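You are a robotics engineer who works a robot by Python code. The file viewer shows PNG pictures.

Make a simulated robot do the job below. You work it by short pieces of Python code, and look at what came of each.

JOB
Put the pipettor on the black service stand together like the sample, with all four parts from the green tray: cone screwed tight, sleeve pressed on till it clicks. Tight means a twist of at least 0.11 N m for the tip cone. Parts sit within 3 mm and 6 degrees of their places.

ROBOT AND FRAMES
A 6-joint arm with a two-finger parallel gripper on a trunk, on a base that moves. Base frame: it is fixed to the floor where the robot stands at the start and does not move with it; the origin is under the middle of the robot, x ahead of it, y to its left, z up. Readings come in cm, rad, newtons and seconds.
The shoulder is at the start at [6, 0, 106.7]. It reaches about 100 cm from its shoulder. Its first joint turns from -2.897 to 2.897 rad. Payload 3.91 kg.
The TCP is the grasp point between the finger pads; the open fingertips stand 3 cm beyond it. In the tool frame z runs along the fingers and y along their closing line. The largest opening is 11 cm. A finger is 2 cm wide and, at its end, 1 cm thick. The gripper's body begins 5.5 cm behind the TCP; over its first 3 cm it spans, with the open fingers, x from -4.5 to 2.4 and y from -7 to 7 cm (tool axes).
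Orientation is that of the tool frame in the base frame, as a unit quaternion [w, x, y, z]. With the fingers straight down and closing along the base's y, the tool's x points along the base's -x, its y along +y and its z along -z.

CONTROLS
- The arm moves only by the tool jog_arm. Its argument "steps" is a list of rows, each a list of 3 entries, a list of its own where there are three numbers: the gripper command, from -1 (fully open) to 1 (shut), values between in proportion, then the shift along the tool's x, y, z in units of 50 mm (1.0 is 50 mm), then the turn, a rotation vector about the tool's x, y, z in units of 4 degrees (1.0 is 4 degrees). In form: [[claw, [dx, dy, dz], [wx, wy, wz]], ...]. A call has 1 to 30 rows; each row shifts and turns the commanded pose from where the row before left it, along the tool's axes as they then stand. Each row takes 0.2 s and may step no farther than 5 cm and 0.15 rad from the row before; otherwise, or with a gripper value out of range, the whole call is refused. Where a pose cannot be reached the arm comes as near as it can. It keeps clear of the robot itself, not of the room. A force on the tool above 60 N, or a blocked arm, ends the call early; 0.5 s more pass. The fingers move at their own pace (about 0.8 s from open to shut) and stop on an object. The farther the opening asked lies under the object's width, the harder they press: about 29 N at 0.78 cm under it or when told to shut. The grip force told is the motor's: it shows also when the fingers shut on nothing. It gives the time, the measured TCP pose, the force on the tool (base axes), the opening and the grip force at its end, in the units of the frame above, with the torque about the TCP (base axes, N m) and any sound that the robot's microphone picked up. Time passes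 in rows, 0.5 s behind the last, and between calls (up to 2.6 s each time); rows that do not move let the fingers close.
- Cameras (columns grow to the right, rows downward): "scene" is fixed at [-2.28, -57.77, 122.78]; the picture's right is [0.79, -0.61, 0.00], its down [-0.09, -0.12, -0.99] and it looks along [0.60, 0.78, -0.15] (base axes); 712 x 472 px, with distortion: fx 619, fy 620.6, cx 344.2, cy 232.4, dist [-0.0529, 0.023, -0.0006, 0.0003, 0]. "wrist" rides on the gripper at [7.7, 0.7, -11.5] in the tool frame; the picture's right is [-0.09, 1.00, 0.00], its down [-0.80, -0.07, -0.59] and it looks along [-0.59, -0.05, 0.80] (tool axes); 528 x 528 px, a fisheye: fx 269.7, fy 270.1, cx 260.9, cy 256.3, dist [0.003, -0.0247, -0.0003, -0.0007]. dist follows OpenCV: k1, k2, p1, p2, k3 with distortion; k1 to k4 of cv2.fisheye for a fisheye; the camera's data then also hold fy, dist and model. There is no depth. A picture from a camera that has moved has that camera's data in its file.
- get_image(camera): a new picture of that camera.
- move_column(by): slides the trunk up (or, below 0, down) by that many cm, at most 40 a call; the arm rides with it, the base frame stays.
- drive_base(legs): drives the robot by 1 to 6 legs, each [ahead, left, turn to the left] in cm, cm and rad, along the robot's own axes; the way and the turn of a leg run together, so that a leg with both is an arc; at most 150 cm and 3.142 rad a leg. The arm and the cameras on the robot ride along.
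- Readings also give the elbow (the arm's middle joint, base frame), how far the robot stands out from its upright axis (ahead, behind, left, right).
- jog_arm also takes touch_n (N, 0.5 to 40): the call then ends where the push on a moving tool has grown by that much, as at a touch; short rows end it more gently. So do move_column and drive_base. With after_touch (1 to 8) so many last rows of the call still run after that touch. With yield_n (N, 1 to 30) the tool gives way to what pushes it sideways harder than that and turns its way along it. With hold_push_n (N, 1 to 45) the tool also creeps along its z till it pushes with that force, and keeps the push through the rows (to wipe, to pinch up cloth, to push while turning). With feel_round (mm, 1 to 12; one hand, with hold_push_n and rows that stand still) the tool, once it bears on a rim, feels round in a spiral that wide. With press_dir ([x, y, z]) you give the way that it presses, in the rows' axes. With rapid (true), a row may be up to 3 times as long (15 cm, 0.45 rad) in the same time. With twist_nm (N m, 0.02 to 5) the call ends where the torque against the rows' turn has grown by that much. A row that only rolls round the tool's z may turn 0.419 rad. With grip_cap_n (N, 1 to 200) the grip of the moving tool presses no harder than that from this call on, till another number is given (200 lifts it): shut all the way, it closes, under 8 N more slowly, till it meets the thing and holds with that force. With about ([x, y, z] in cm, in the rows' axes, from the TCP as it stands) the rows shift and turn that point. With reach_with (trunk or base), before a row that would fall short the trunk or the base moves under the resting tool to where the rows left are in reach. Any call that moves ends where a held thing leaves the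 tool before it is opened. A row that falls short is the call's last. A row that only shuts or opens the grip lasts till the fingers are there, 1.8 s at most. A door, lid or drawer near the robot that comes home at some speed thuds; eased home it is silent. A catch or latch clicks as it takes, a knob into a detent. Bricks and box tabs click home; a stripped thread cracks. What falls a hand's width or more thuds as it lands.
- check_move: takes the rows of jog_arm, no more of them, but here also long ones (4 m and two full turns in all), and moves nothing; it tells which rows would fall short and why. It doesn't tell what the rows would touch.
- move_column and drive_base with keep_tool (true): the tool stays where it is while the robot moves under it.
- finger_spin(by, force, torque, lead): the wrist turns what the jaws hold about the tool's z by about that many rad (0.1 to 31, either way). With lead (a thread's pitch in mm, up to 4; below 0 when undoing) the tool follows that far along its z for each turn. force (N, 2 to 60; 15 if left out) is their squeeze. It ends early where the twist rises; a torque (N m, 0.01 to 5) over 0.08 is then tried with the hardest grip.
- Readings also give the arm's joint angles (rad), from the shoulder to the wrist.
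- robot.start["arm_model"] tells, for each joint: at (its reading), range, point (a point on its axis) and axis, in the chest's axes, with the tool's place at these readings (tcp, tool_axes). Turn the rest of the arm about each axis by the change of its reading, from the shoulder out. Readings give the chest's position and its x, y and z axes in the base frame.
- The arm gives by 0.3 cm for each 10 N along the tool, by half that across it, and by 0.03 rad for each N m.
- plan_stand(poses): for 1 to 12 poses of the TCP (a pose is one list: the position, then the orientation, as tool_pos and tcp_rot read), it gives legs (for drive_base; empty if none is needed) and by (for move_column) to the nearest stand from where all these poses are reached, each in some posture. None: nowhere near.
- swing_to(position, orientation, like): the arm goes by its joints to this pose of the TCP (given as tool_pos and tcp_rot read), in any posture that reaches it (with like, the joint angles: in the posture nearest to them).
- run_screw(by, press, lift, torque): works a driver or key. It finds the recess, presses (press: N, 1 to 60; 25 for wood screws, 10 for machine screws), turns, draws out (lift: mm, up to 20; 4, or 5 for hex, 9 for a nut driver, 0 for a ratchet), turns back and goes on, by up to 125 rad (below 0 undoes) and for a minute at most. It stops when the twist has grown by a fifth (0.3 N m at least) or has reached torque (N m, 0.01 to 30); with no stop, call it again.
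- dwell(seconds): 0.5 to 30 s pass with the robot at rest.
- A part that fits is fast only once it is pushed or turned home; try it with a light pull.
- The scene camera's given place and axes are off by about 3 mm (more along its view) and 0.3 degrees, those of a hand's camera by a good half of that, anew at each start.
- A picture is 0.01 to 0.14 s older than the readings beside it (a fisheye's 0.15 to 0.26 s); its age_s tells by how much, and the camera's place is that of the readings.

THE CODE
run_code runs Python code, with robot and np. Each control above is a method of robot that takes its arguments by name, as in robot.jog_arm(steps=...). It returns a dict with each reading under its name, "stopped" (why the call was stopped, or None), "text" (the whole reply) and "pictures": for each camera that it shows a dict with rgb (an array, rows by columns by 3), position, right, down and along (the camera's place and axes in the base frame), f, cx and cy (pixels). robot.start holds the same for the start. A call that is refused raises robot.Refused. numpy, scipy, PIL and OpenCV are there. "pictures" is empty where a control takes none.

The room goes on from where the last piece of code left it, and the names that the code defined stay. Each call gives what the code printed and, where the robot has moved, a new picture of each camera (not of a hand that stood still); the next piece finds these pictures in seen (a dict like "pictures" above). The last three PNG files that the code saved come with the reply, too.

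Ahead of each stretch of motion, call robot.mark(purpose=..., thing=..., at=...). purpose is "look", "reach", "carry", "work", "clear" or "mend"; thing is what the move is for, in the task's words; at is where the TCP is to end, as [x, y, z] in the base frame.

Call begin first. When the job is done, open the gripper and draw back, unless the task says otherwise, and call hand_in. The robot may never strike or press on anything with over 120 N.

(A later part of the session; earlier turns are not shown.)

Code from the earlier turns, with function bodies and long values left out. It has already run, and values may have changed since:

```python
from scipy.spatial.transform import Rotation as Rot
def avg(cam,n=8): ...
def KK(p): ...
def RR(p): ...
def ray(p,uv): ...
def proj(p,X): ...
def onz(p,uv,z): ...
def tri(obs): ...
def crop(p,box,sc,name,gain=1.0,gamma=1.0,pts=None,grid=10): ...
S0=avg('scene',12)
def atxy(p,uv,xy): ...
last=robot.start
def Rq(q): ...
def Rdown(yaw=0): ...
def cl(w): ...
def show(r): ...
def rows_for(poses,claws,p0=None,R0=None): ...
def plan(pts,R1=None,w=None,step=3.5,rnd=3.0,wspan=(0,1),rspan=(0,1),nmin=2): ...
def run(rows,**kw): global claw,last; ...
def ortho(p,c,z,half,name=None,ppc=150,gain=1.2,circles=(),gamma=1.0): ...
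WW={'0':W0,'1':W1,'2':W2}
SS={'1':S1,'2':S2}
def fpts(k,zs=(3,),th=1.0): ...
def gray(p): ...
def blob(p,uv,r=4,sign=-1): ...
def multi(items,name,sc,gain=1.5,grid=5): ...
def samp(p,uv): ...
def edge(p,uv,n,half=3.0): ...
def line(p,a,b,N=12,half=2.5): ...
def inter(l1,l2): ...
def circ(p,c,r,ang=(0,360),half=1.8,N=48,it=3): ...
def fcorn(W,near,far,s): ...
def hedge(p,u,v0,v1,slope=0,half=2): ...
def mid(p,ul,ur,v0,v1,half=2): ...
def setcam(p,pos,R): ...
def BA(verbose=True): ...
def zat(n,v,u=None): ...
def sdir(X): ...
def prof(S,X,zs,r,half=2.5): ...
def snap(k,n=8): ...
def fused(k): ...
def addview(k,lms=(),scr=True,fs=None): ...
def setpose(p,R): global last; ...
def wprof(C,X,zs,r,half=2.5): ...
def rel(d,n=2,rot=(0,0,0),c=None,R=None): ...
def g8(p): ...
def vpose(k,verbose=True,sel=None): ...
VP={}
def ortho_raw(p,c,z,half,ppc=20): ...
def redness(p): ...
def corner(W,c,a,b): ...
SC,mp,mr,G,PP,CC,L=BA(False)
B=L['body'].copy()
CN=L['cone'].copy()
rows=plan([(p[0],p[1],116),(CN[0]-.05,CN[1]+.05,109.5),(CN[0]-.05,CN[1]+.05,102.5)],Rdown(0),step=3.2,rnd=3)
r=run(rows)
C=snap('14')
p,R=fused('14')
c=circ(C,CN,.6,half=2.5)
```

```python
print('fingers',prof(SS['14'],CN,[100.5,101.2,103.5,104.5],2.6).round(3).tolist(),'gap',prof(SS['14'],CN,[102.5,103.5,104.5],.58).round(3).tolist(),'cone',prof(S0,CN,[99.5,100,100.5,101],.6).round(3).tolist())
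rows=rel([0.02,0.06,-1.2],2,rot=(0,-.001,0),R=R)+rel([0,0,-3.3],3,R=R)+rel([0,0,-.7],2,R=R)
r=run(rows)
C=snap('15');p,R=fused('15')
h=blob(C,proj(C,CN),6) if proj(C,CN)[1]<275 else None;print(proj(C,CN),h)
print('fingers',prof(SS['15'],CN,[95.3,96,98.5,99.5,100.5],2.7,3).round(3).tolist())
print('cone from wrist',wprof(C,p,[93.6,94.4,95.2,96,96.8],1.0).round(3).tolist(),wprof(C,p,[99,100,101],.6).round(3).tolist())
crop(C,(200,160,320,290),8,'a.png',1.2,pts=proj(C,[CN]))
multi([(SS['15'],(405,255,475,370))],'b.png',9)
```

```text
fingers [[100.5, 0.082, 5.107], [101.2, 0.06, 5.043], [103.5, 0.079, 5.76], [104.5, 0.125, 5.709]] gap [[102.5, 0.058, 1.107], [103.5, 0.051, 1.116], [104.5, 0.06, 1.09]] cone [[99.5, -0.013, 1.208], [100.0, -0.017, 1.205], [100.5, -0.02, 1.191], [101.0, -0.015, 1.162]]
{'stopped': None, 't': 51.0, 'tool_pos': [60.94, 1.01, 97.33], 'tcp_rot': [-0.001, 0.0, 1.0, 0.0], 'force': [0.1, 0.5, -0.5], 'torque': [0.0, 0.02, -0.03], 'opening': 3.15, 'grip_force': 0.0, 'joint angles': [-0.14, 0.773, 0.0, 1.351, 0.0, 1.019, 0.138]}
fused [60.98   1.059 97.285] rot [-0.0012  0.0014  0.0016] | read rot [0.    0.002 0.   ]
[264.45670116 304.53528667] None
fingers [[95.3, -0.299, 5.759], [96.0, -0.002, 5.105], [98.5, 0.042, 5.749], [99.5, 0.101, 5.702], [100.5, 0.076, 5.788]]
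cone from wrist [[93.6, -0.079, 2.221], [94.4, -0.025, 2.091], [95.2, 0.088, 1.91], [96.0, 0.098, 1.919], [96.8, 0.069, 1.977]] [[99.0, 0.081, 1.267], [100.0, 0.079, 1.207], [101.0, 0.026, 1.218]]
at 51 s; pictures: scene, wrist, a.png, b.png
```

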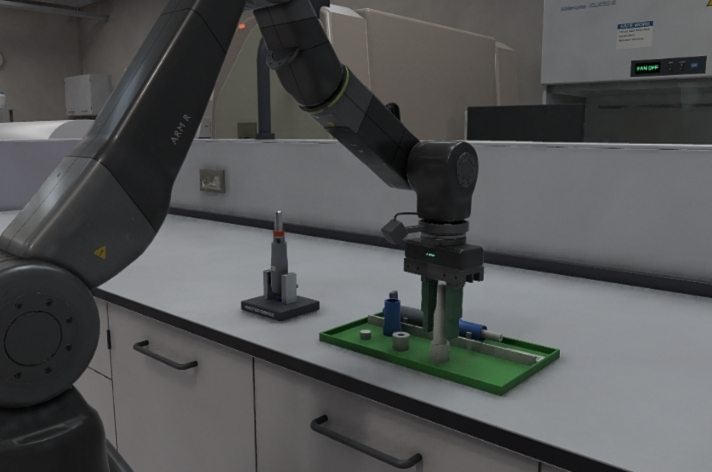

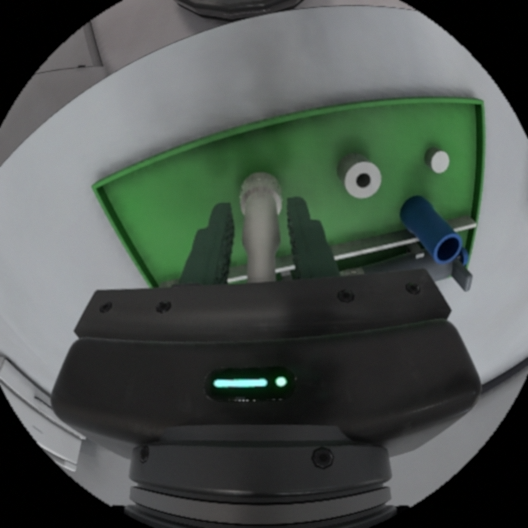

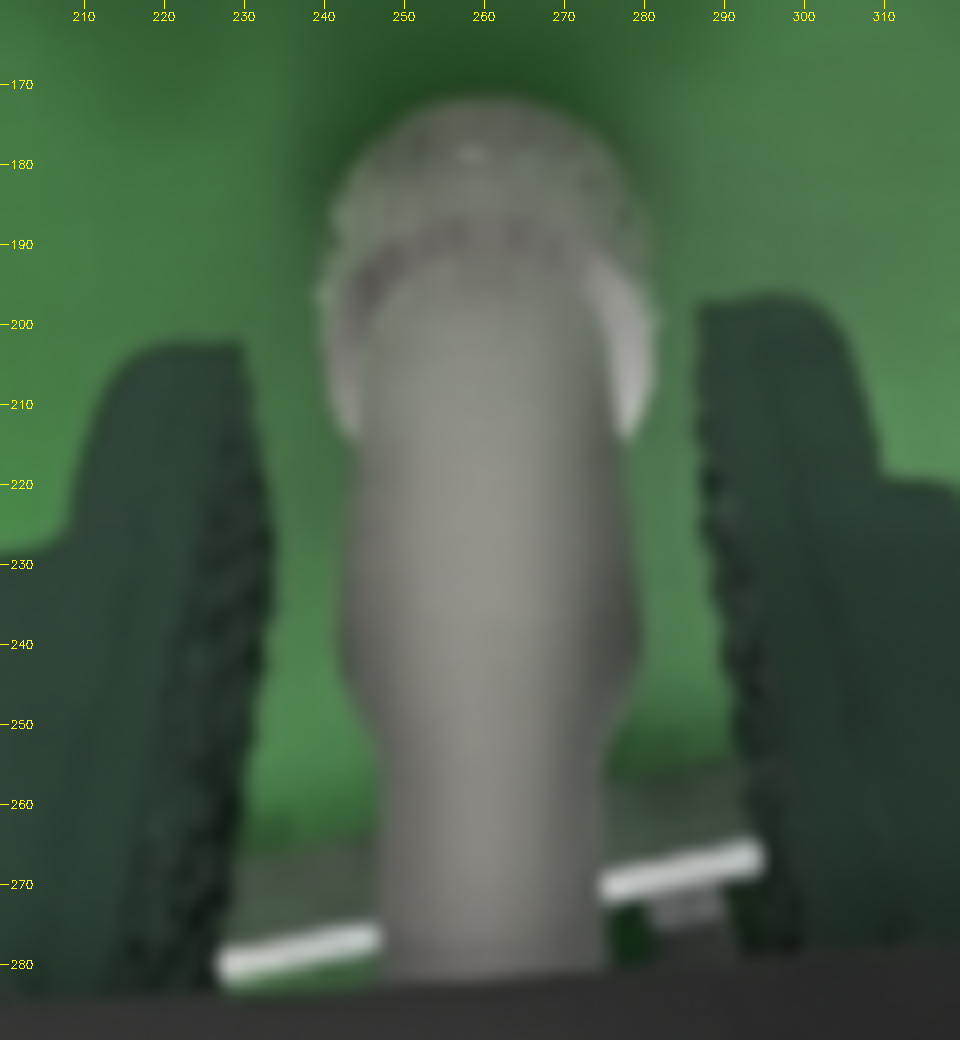

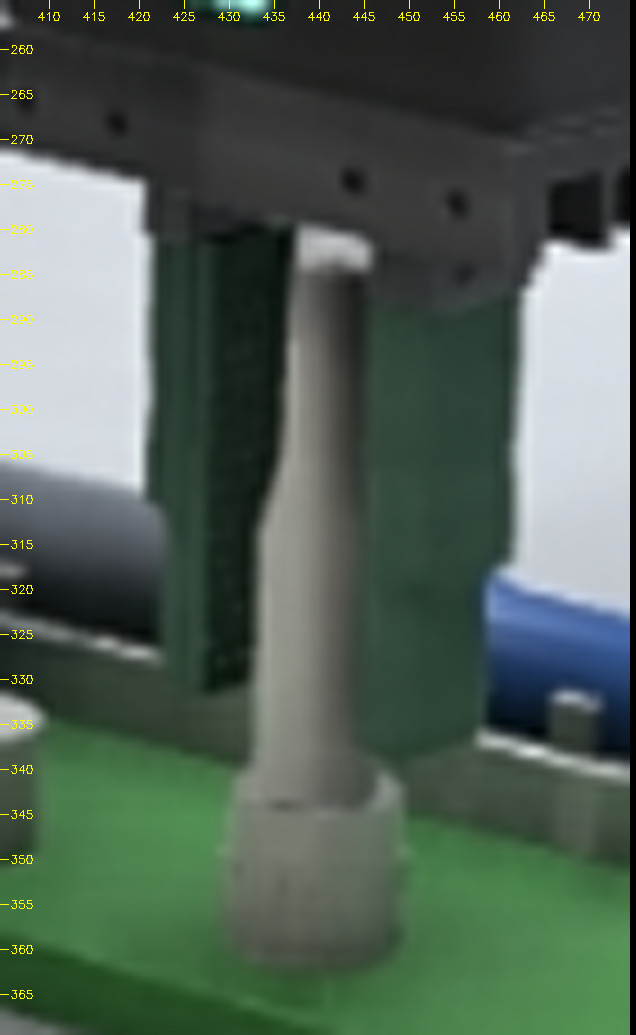

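```python
r=run([[1,[0,0,0],[0,0,0]]])
assert 1.6<r['opening']<2.2
setpose(*fused('15'));p=np.array(last['tool_pos'])
robot.mark(purpose='carry',thing='tip cone',at=[B[0],B[1],110.3])
tx,ty=B[0]+.02,B[1]-.02
rows=plan([(p[0],p[1],107),(58.7,21,117),(tx,ty,119.5),(tx,ty,116.5)],Rdown(0),step=3.0,rnd=3)
r=run(rows)
snap('16');C=vpose('16');p,R=VP['16']
print('cone',prof(SS['16'],B,[110.2,110.8,111.4,112],1.42).round(3).tolist(),'fingers',prof(SS['16'],B,[114,115,116,117.5,119],1.9).round(3).tolist())
print('body',prof(SS['16'],B,[104.6,103.5,102.5,102],1.2).round(3).tolist())
crop(C,(210,130,310,260),8,'a.png',1.2)
crop(SS['16'],(250,160,310,250),11,'b.png',1.5)
```

```text
{'stopped': None, 't': 51.8, 'tool_pos': [60.9, 1.01, 97.37], 'tcp_rot': [-0.002, 0.0, 1.0, -0.001], 'force': [-0.3, -0.6, -0.2], 'mean force': [0.16, 0.13, -0.28], 'torque': [-0.02, 0.01, 0.03], 'opening': 1.88, 'grip_force': 29.2, 'joint angles': [-0.14, 0.773, 0.0, 1.351, 0.0, 1.019, 0.14]}
{'stopped': None, 't': 57.0, 'tool_pos': [56.83, 37.7, 116.4], 'tcp_rot': [-0.002, -0.001, 1.0, -0.001], 'force': [-0.6, -0.5, 0.2], 'torque': [-0.01, -0.01, -0.01], 'opening': 1.88, 'grip_force': 29.3, 'joint angles': [-0.74, 0.777, 0.0, 0.763, 0.002, 1.604, 0.74]}
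fused [ 56.813  37.658 116.4  ] rot [-0.0015  0.0027  0.0018] | read rot [-0.002  0.004  0.002]
visual [ 56.741  37.603 116.506] [-0.0017  0.0048  0.0025] minus fused [-0.072 -0.055  0.105] [0, 1, 3, 4, 5, 6, 7, 8, 9, 10, 11] rms 0.17
cone [[110.2, 0.021, 2.641], [110.8, 0.011, 2.636], [111.4, -0.023, 2.458], [112.0, -0.025, 1.892]] fingers [[114.0, 0.005, 3.59], [115.0, 0.012, 3.597], [116.0, 0.033, 3.557], [117.5, 0.055, 4.199], [119.0, 0.054, 4.178]]
body [[104.6, 0.0, 1.959], [103.5, 0.036, 2.053], [102.5, 0.006, 2.74], [102.0, 0.006, 2.769]]
at 57 s; pictures: scene, wrist, a.png, b.png
```

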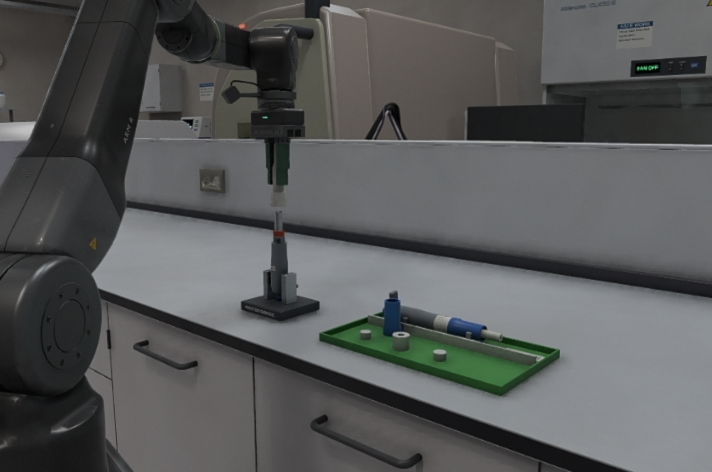

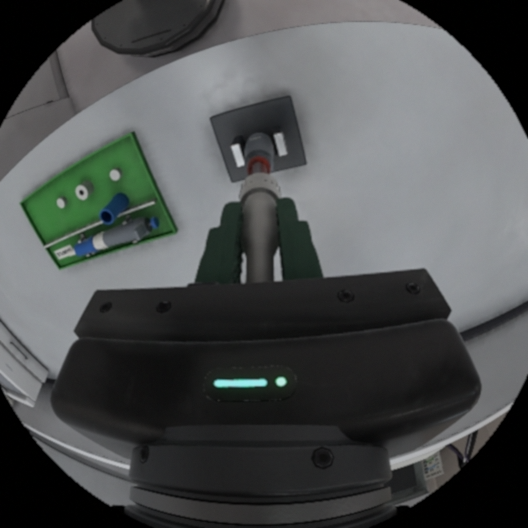

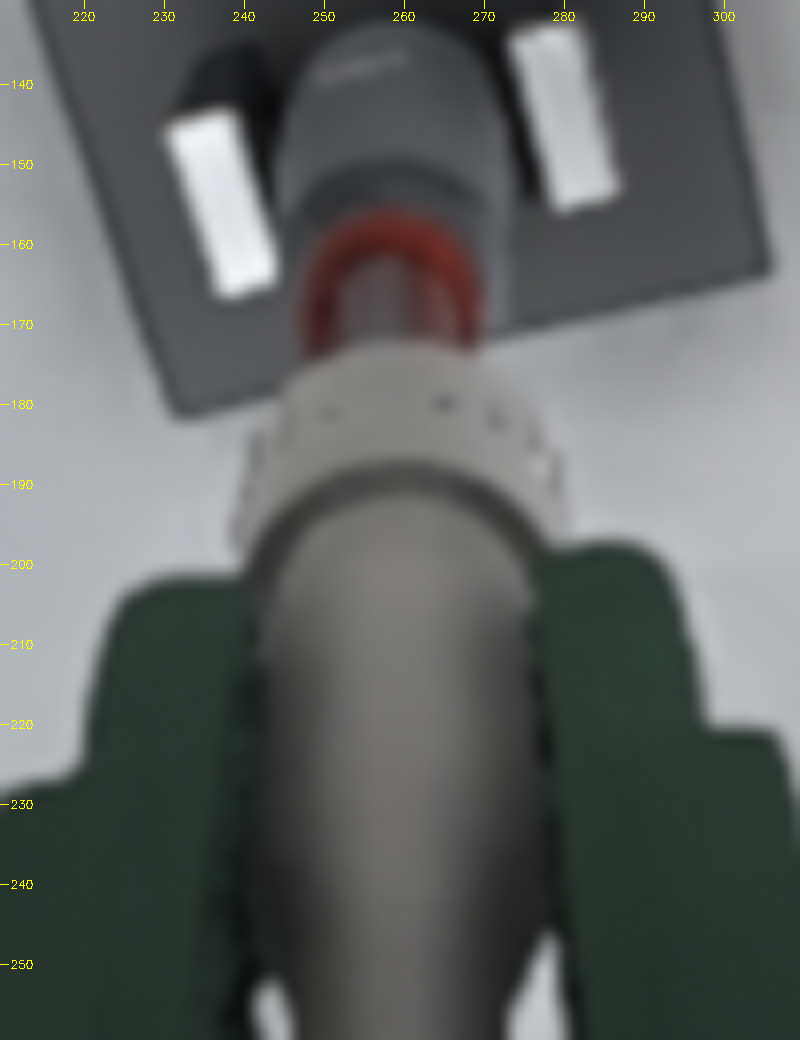

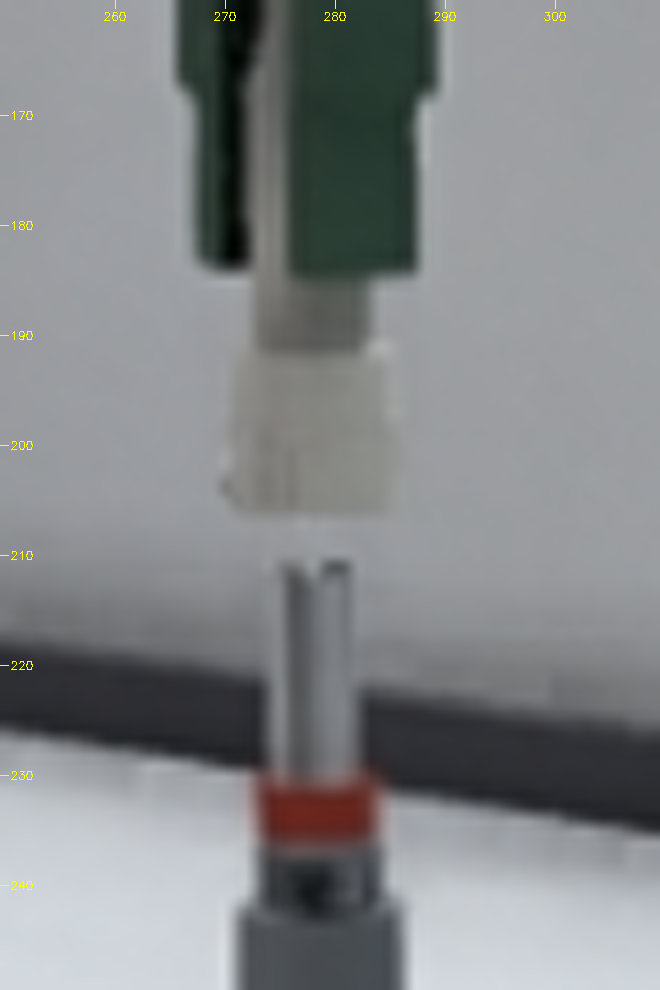

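```python
print('cone bottom',zat('body',206.2),'below tcp',p[2]-zat('body',206.2))
rows=rel([-0.09,-0.14,-0.6],2,rot=(0,-.002,0),R=Rdown())+rel([0,0,-2.1],5,R=Rdown())
r=run(rows,touch_n=3)
def chk(k,zs,r_):
    snap(k);C=vpose(k);p,R=VP[k]
    print('part',prof(SS[k],B,p[2]-np.array(zs),r_).round(3).tolist(),'fingers',prof(SS[k],B,p[2]+np.array([-2.4,-1.6,-.8,1,2,3]),1.9).round(3).tolist())
    return C,p,R
C,p,R=chk('17',[6.5,6,5.5,5],1.42)
print(circ(redness(C),[B[0],B[1],105.1],1.0,(80,280)))
crop(C,(210,130,310,260),8,'a.png',1.2)
crop(SS['17'],(250,160,310,250),11,'b.png',1.5)
crop(SS['17'],(350,280,520,370),9,'c.png',1.4)
```

```text
cone bottom 109.5 below tcp 7.005595815087062
{'stopped': None, 't': 58.9, 'tool_pos': [56.62, 37.43, 113.67], 'tcp_rot': [-0.002, 0.0, 1.0, -0.001], 'force': [0.0, 0.5, 0.3], 'torque': [-0.01, -0.03, 0.0], 'opening': 1.88, 'grip_force': 29.6, 'joint angles': [-0.74, 0.78, 0.0, 0.833, 0.002, 1.531, 0.738]}
fused [ 56.649  37.415 113.634] rot [-0.0009  0.0042  0.0013] | read rot [-0.002  0.004  0.   ]
visual [ 56.571  37.374 113.853] [-0.0013  0.0017  0.0024] minus fused [-0.079 -0.041  0.219] [0, 1, 3, 4, 5, 6, 7, 8, 9, 10, 11] rms 0.09
part [[107.353, 0.184, 2.614], [107.853, 0.29, 2.541], [108.353, 0.126, 2.54], [108.853, 0.034, 2.351]] fingers [[111.453, 0.046, 3.674], [112.253, 0.03, 3.64], [113.053, 0.03, 3.513], [114.853, 0.046, 4.2], [115.853, 0.059, 4.195], [116.853, 0.063, 4.22]]
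(array([ 57.33728566,  37.34535309, 105.1       ]), np.float64(1.5066514257446921), array([260.22098276, 189.21448665]), np.float64(0.05283466279060282))
at 59 s; pictures: scene, wrist, a.png, b.png, c.png
```

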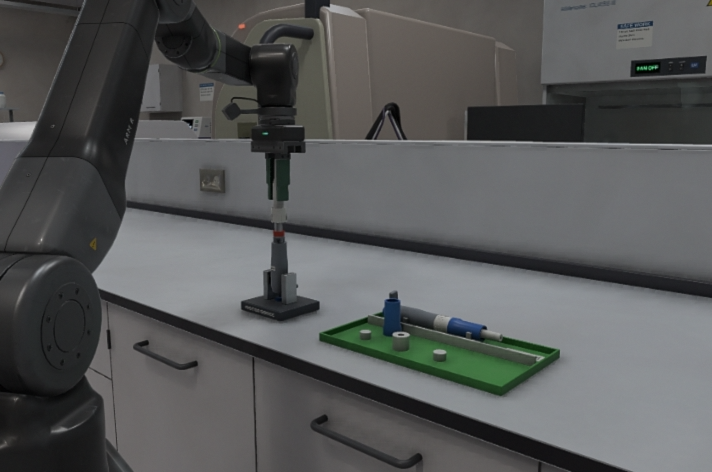

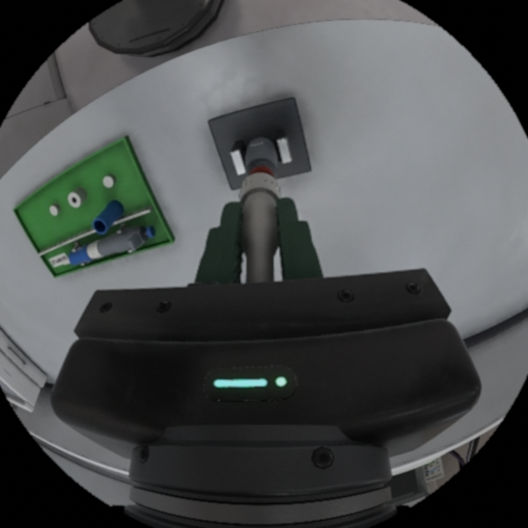

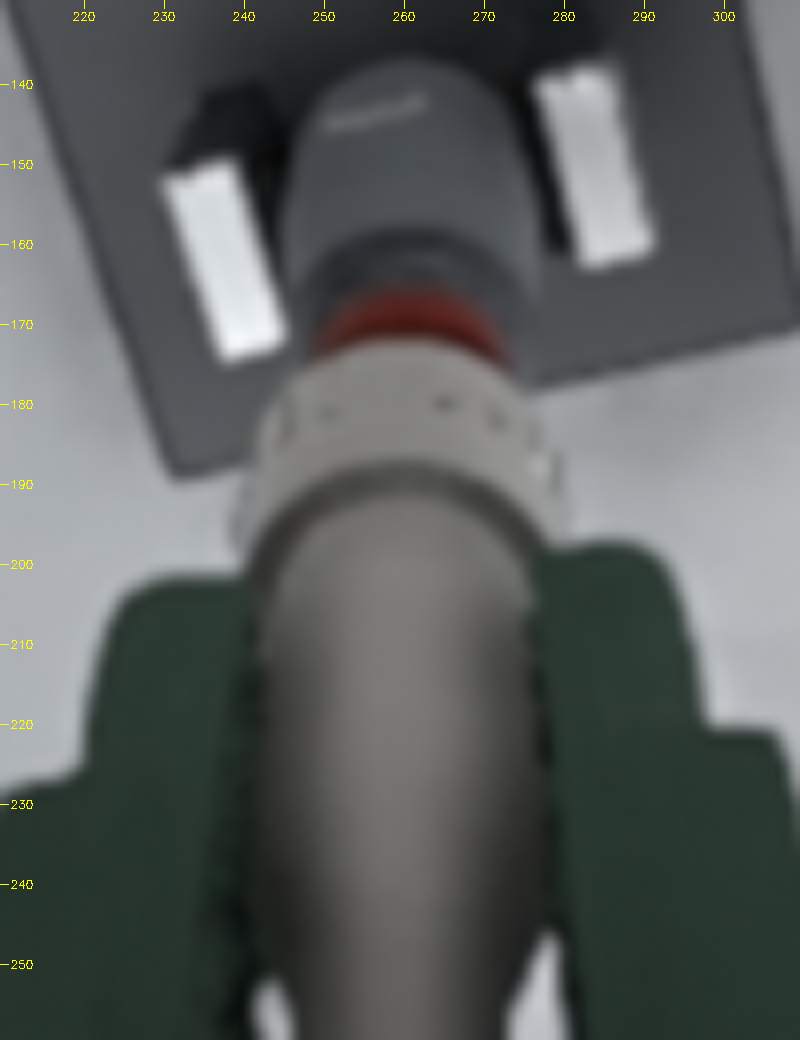

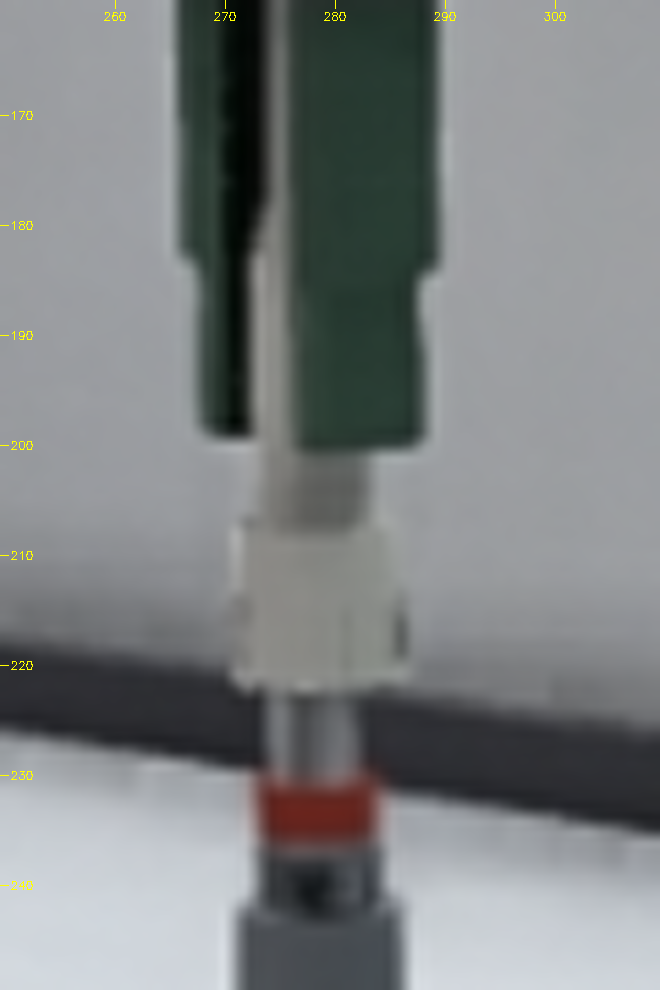

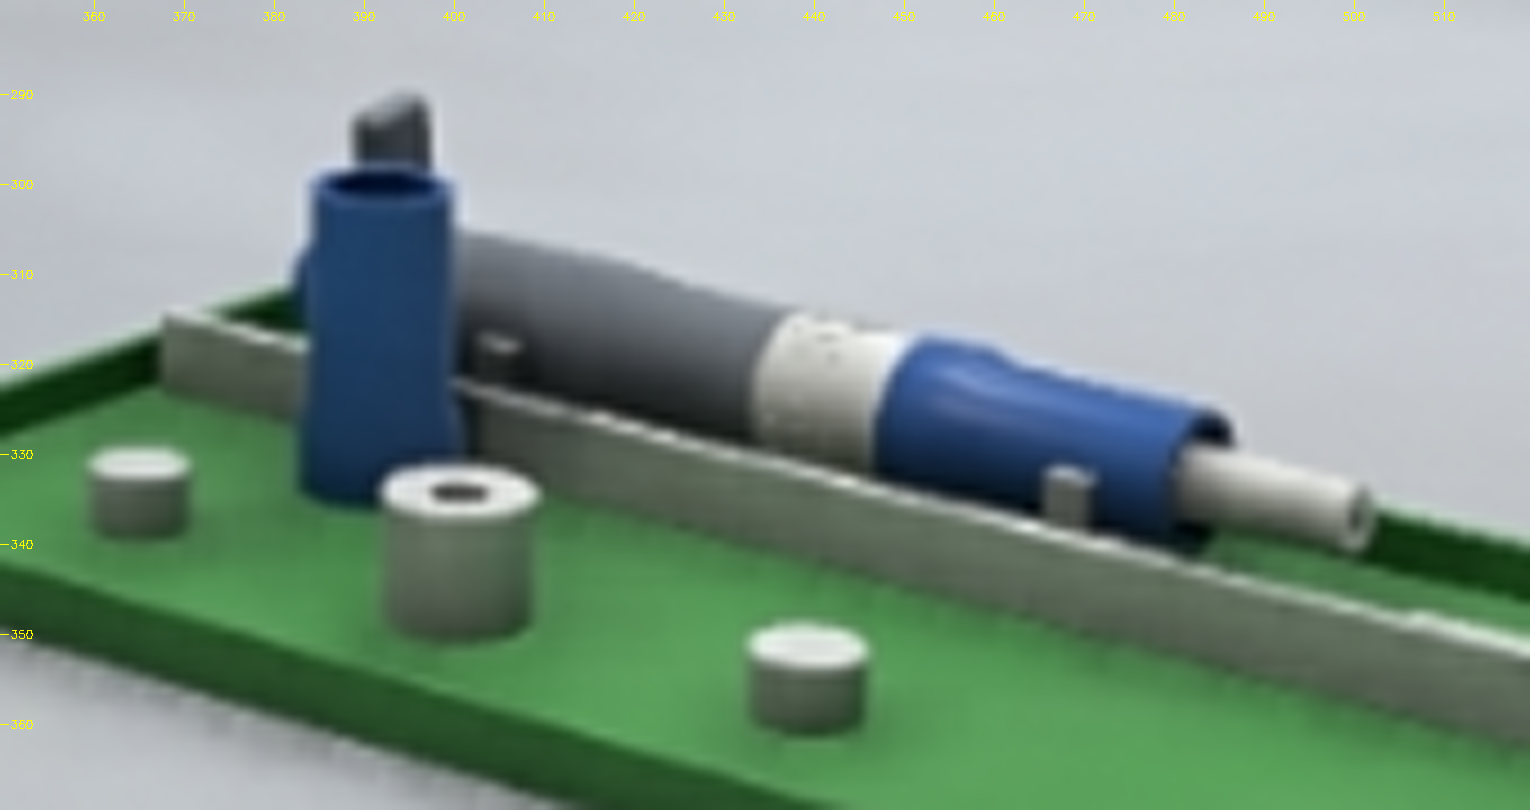

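```python
rows=rel([0.01,0.04,-0.4],2,R=Rdown())+rel([0,0,-3.4],17,R=Rdown())
r=run(rows,touch_n=4);print(r['text'])
C,p,R=chk('18',[6.5,6,5.5,5],1.42)
crop(C,(210,130,310,260),8,'a.png',1.2)
crop(SS['18'],(250,170,310,260),11,'b.png',1.5)
```

```text
{'stopped': "stopped in row 11: the force on the tool changed by as much as was asked; the commanded pose now lies on the row's line, as far along as the tool got", 't': 61.7, 'tool_pos': [56.76, 37.4, 111.96], 'tcp_rot': [-0.002, 0.0, 1.0, -0.001], 'force': [0.3, 0.5, 0.5], 'torque': [0.02, 0.02, -0.06], 'opening': 1.88, 'grip_force': 29.5, 'joint angles': [-0.738, 0.789, 0.0, 0.866, 0.002, 1.487, 0.737]}
t: 61.7
tool_pos: [56.76, 37.4, 111.96]
tcp_rot: [-0.002, 0.0, 1.0, -0.001]
force: [0.3, 0.5, 0.5]
torque: [0.02, 0.02, -0.06]
opening: 1.88
grip_force: 29.5
joint angles: [-0.738, 0.789, 0.0, 0.866, 0.002, 1.487, 0.737]
elbow: [25.82, 18.1, 140.56]
joints allow a turn about the tool's z of: [2.269, -3.665]
trunk travel left (down, up): [-48.2, 5.8]
robot x, y, heading: [0.3, 0.34, -0.002]
stands out: [61.8, 28.0, 47.1, 28.0]
chest position: [0.21, 0.21, 106.76]
chest axes: [[1.0, 0.0, -0.0012], [0.0, 1.0, -0.0014], [0.0012, 0.0014, 1.0]]
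stopped in row 11: the force on the tool changed by as much as was asked; the commanded pose now lies on the row's line, as far along as the tool got
fused [ 56.772  37.372 111.866] rot [-0.0035  0.0028  0.0006] | read rot [-0.002  0.004  0.   ]
visual [ 56.585  37.294 111.954] [-0.0032  0.0024  0.0017] minus fused [-0.187 -0.078  0.088] [0, 1, 3, 4, 5, 6, 7, 8, 9, 10, 11] rms 0.08
part [[105.454, 0.143, 2.857], [105.954, 0.114, 2.929], [106.454, 0.1, 2.958], [106.954, 0.134, 2.87]] fingers [[109.554, 0.08, 3.653], [110.354, 0.084, 3.664], [111.154, 0.085, 3.588], [112.954, 0.107, 4.173], [113.954, 0.129, 4.151], [114.954, 0.118, 4.207]]
at 62 s; pictures: scene, wrist, a.png, b.png
```

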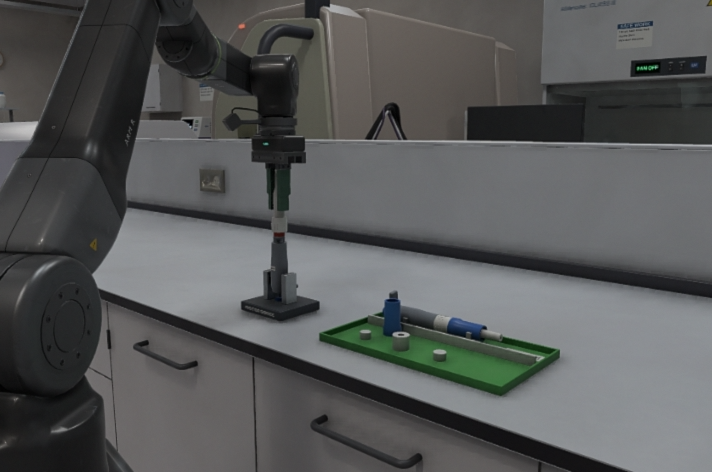

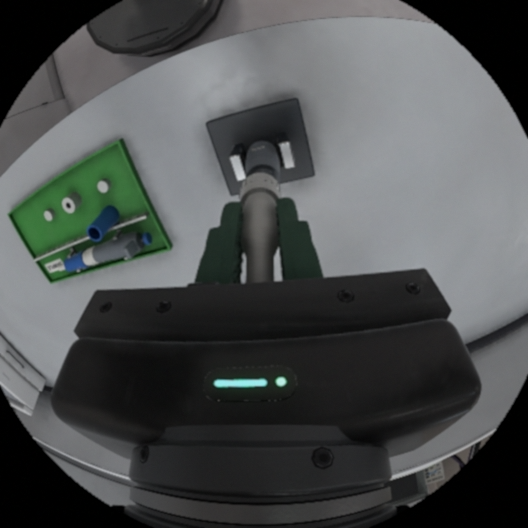

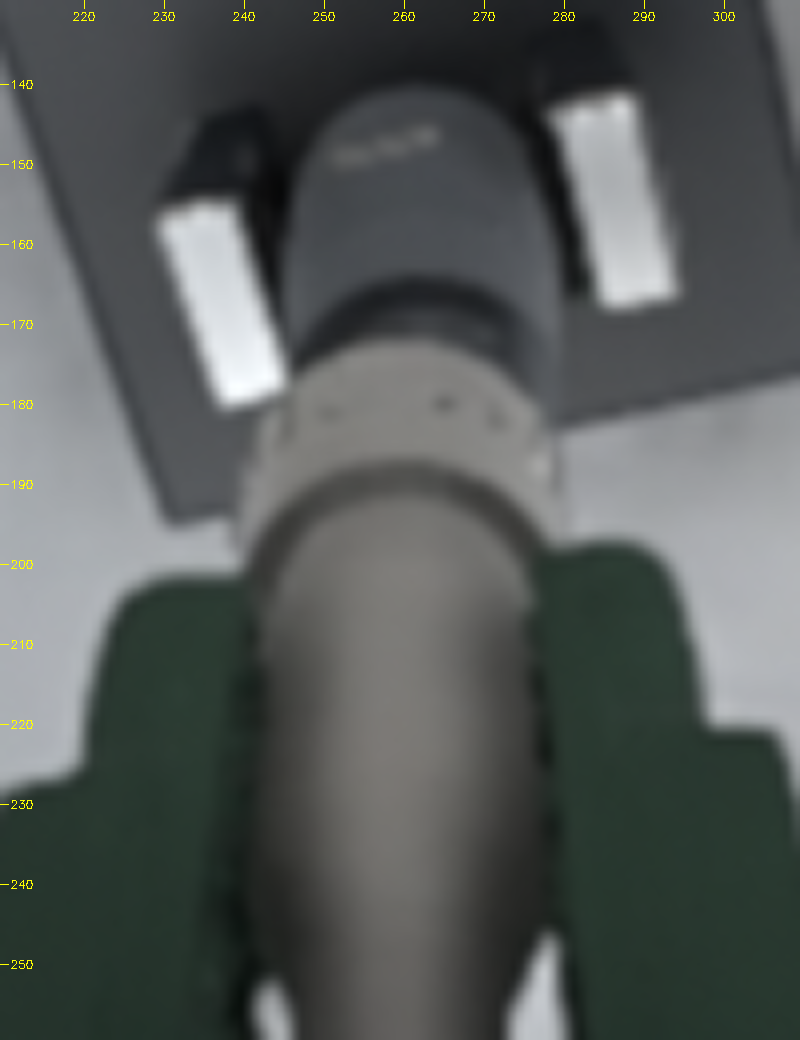

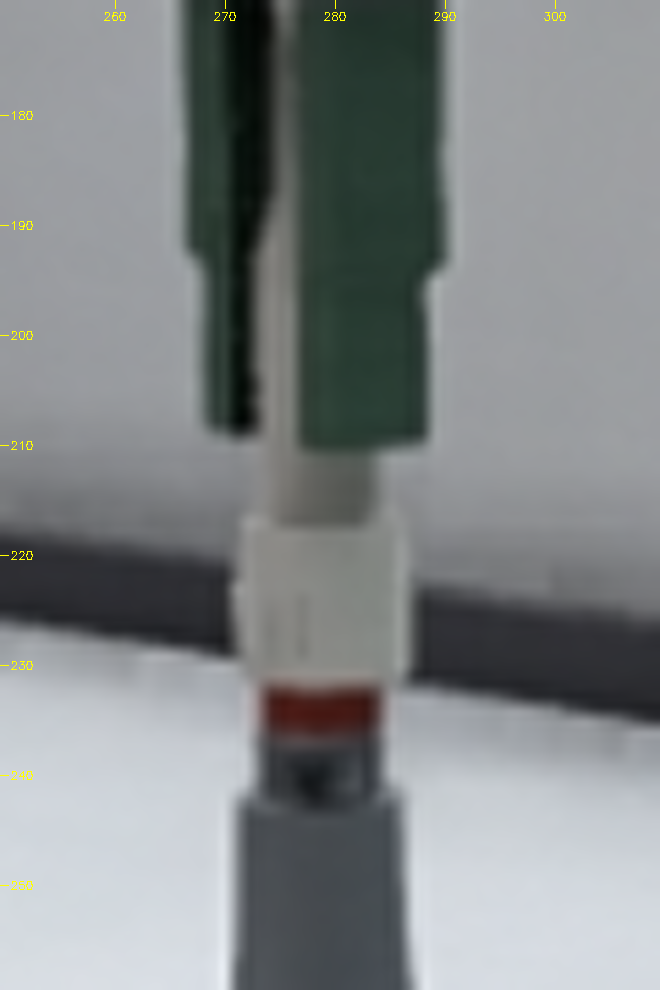

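```python
rows=rel([-0.0,0.11,0.04],2,R=Rdown())
r=run(rows)
C,p,R=chk('19',[6.5,6,5.5,5],1.42)
print('nut',p+R.apply([0,0,7]),B)
crop(C,(210,130,310,260),8,'a.png',1.2)
crop(SS['19'],(250,170,310,260),11,'b.png',1.5)
```

```text
{'stopped': None, 't': 62.5, 'tool_pos': [56.76, 37.4, 111.96], 'tcp_rot': [-0.002, 0.0, 1.0, -0.001], 'force': [-0.7, -0.5, -0.3], 'torque': [-0.02, 0.01, -0.02], 'opening': 1.88, 'grip_force': 28.8, 'joint angles': [-0.74, 0.792, 0.0, 0.859, 0.002, 1.492, 0.738]}
fused [ 56.72   37.509 111.92 ] rot [-0.0022  0.004   0.0005] | read rot [-0.002  0.004  0.   ]
visual [ 56.619  37.404 112.082] [-0.0019  0.0024  0.0022] minus fused [-0.101 -0.105  0.161] [0, 1, 3, 4, 5, 6, 7, 8, 9, 10, 11] rms 0.1
part [[105.582, 0.076, 2.873], [106.082, 0.074, 2.894], [106.582, 0.084, 2.88], [107.082, 0.107, 2.914]] fingers [[109.682, 0.07, 3.656], [110.482, 0.059, 3.675], [111.282, 0.029, 3.513], [113.082, 0.056, 4.172], [114.082, 0.076, 4.119], [115.082, 0.061, 4.203]]
nut [ 56.60247158  37.39081274 105.08165495] [ 56.69325828  37.43183209 104.24066546]
at 62 s; pictures: scene, wrist, a.png, b.png
```

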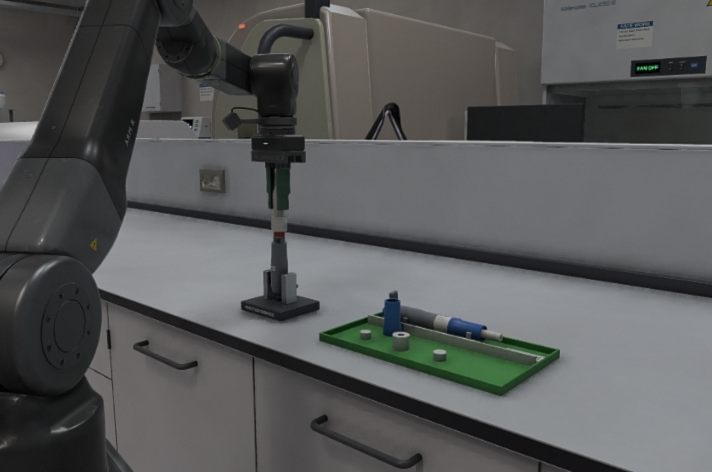

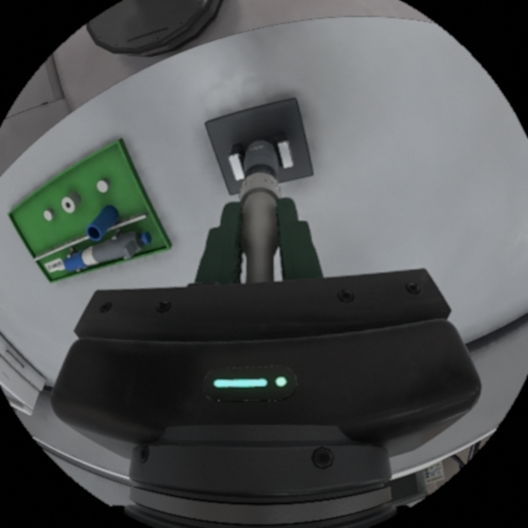

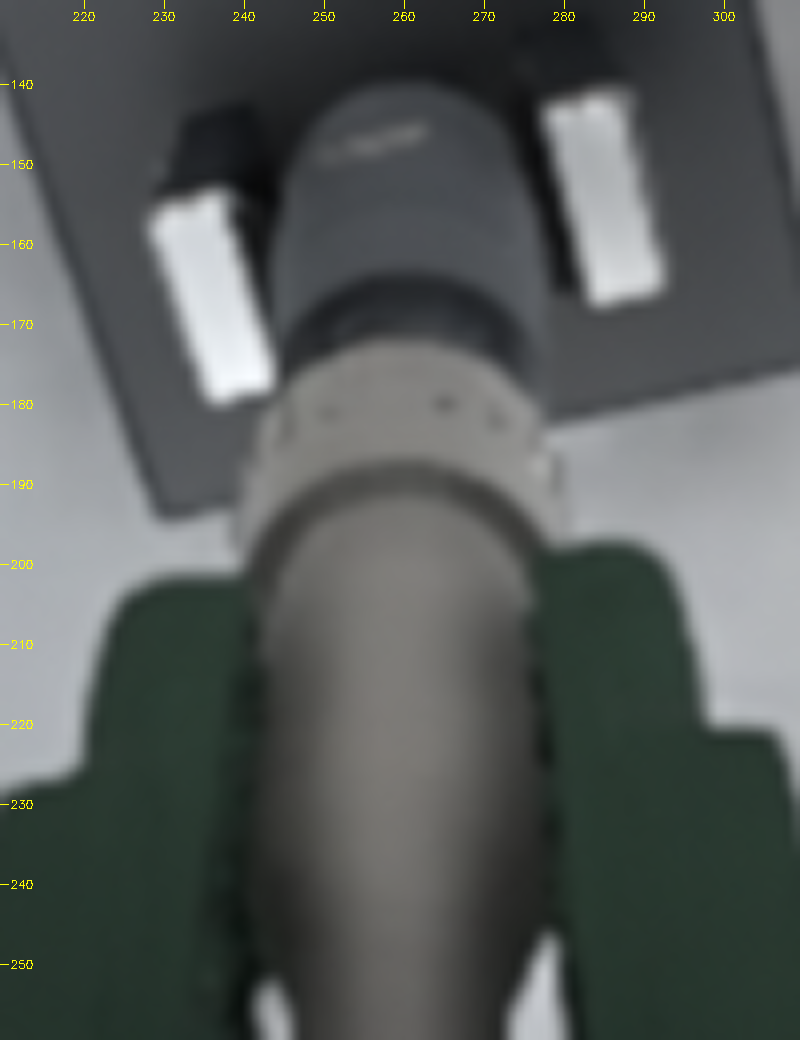

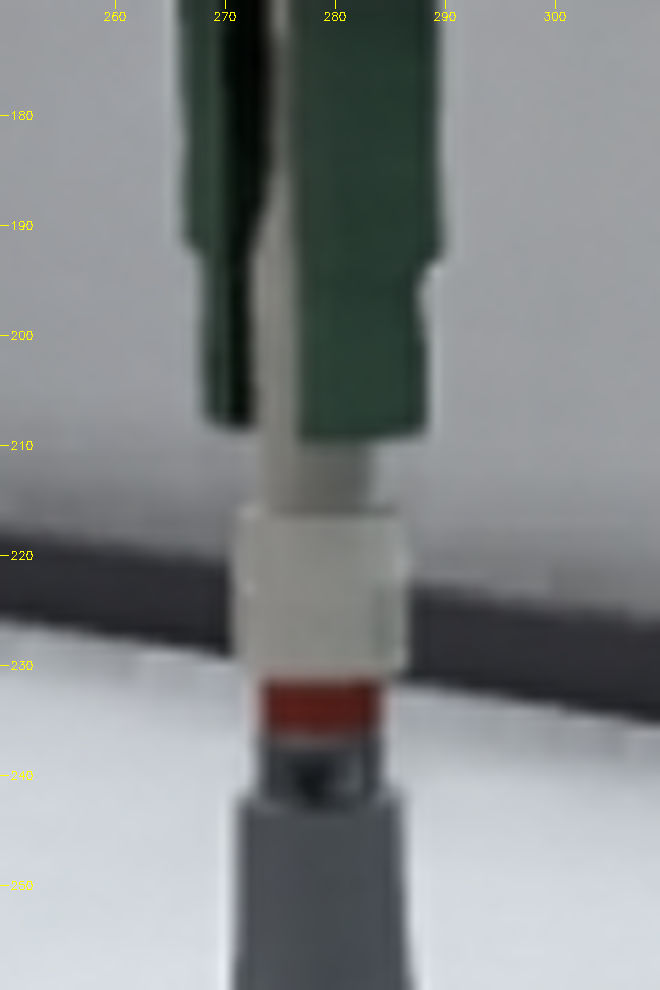

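```python
rows=rel([-0.02,0.03,-0.12],1,R=Rdown())+rel([0,0,-2.1],14,R=Rdown())
r=run(rows,touch_n=6);print(r['text'])
C,p,R=chk('20',[6.5,6,5.5,5],1.42)
print('nut',p+R.apply([0,0,7]),B)
crop(C,(210,130,310,260),8,'a.png',1.2)
crop(SS['20'],(250,170,310,260),11,'b.png',1.5)
```

```text
{'stopped': "stopped in row 15: the force on the tool changed by as much as was asked; the commanded pose now lies on the row's line, as far along as the tool got", 't': 65.9, 'tool_pos': [56.6, 37.56, 110.29], 'tcp_rot': [-0.002, 0.0, 1.0, -0.001], 'force': [-1.5, -2.0, 0.2], 'torque': [-0.01, 0.01, -0.01], 'opening': 1.87, 'grip_force': 28.9, 'joint angles': [-0.742, 0.803, 0.0, 0.887, 0.002, 1.456, 0.74]}
t: 65.9
tool_pos: [56.6, 37.56, 110.29]
tcp_rot: [-0.002, 0.0, 1.0, -0.001]
force: [-1.5, -2.0, 0.2]
torque: [-0.01, 0.01, -0.01]
opening: 1.87
grip_force: 28.9
joint angles: [-0.742, 0.803, 0.0, 0.887, 0.002, 1.456, 0.74]
elbow: [26.59, 18.72, 140.12]
joints allow a turn about the tool's z of: [2.269, -3.665]
trunk travel left (down, up): [-48.3, 5.7]
robot x, y, heading: [0.3, 0.34, -0.002]
stands out: [61.8, 28.0, 47.4, 28.0]
chest position: [0.18, 0.18, 106.75]
chest axes: [[1.0, 0.0, -0.0009], [0.0, 1.0, -0.0011], [0.0009, 0.0011, 1.0]]
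stopped in row 15: the force on the tool changed by as much as was asked; the commanded pose now lies on the row's line, as far along as the tool got
fused [ 56.667  37.616 110.35 ] rot [-0.0024  0.0029  0.    ] | read rot [-0.002  0.004  0.   ]
visual [ 56.583  37.47  110.455] [-0.0023  0.0026  0.0009] minus fused [-0.084 -0.147  0.106] [0, 1, 3, 4, 5, 6, 7, 8, 9, 10, 11] rms 0.13
part [[103.955, 0.037, 2.941], [104.455, 0.048, 2.939], [104.955, 0.013, 2.952], [105.455, 0.011, 2.783]] fingers [[108.055, -0.006, 3.658], [108.855, -0.045, 3.616], [109.655, -0.022, 3.503], [111.455, -0.015, 4.205], [112.455, 0.009, 4.179], [113.455, -0.0, 4.223]]
nut [ 56.56447672  37.45411379 103.45546543] [ 56.69325828  37.43183209 104.24066546]
at 66 s; pictures: scene, wrist, a.png, b.png
```

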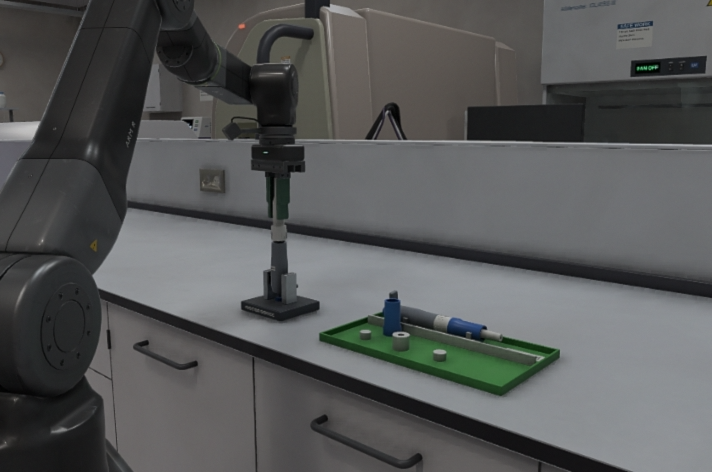

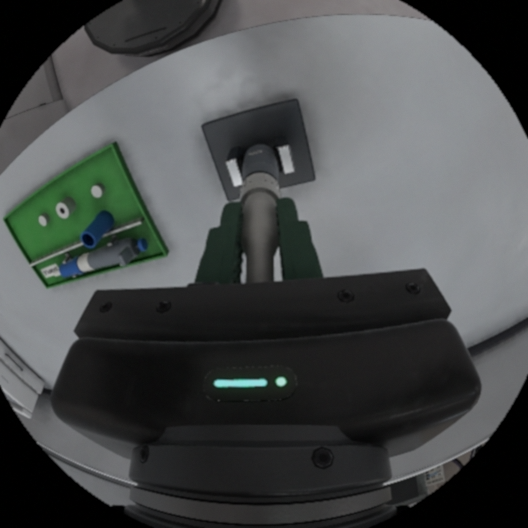

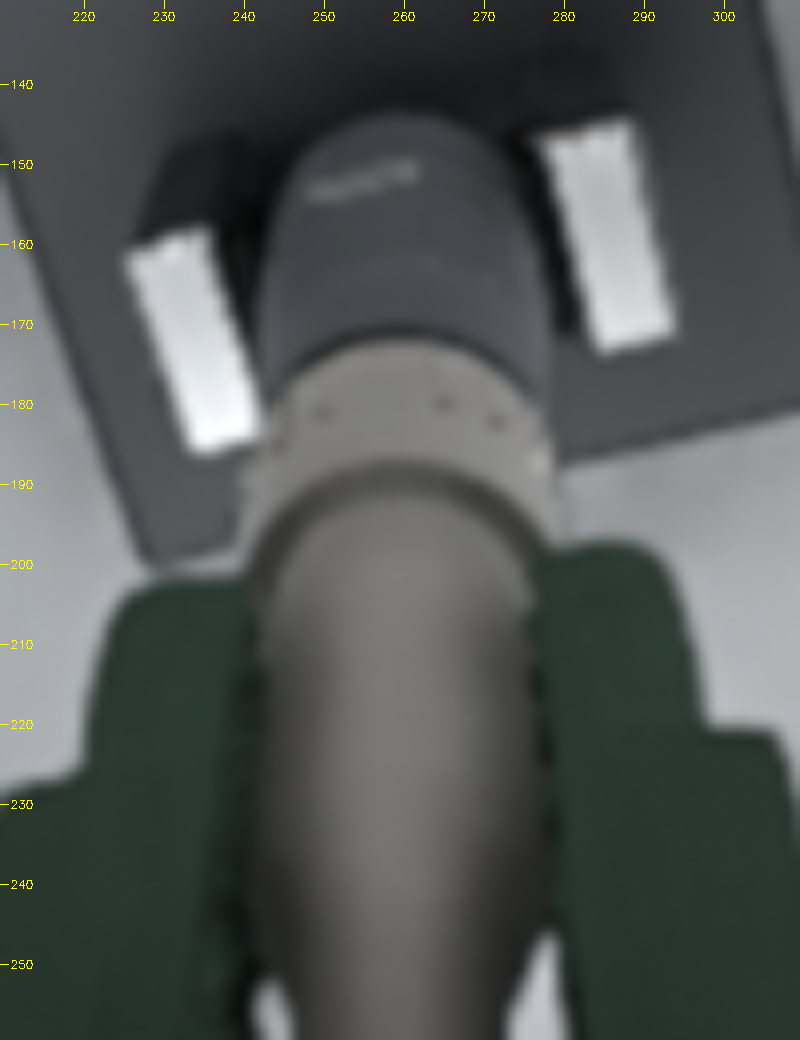

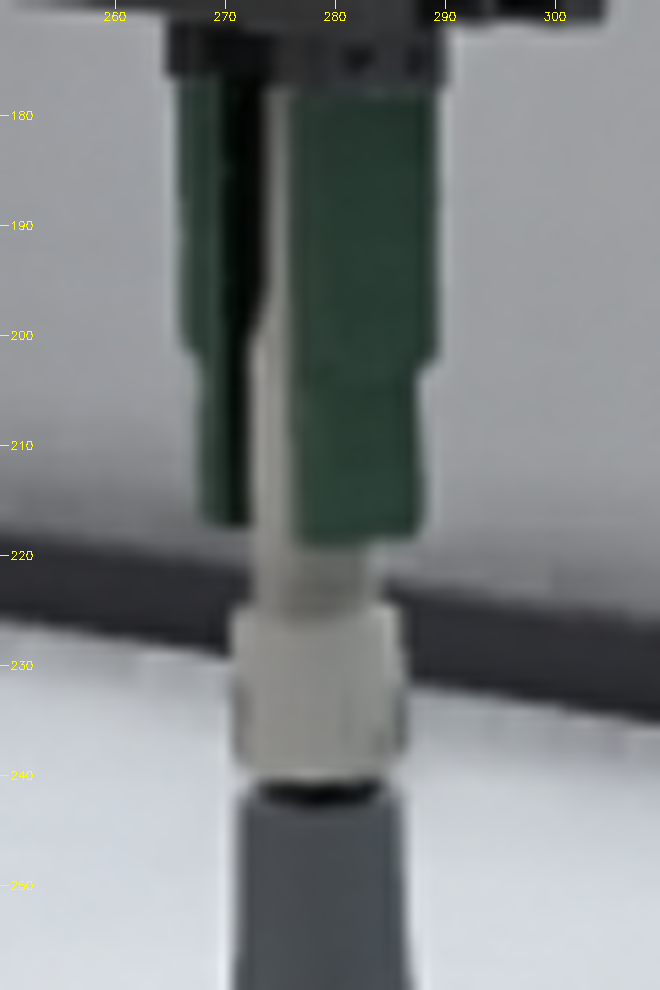

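```python
robot.mark(purpose='work',thing='tip cone',at=[B[0],B[1],109.9])
r=robot.finger_spin(by=6.28,force=15,torque=0.16,lead=2.0);last=r;print(r['text'])
snap('21')
multi([(SS['20'],(250,190,310,260)),(SS['21'],(250,190,310,260))],'b.png',12)
crop(WW['21'],(210,130,310,260),8,'a.png',1.2)
```

```text
t: 83.4
tool_pos: [56.79, 37.58, 110.0]
tcp_rot: [-0.004, 0.0, 1.0, -0.002]
force: [0.7, -0.2, 0.4]
mean force: [-0.52, 0.29, -0.16]
torque: [-0.01, 0.01, 0.0]
opening: 3.08
grip_force: 0.1
joint angles: [-0.738, 0.806, 0.0, 0.885, 0.003, 1.457, 0.738]
elbow: [26.0, 18.68, 140.11]
trunk travel left (down, up): [-48.2, 5.8]
robot x, y, heading: [0.3, 0.34, -0.002]
stands out: [62.0, 28.0, 47.4, 28.0]
chest position: [0.21, 0.21, 106.76]
chest axes: [[1.0, -0.0001, -0.0012], [0.0001, 1.0, -0.0014], [0.0012, 0.0014, 1.0]]
fingers rolled: 6.283
strokes: 4
fused [ 56.77   37.566 110.103] rot [-0.0034  0.0075  0.0001] | read rot [-0.004  0.008  0.   ]
at 83 s; pictures: scene, wrist, b.png, a.png
```

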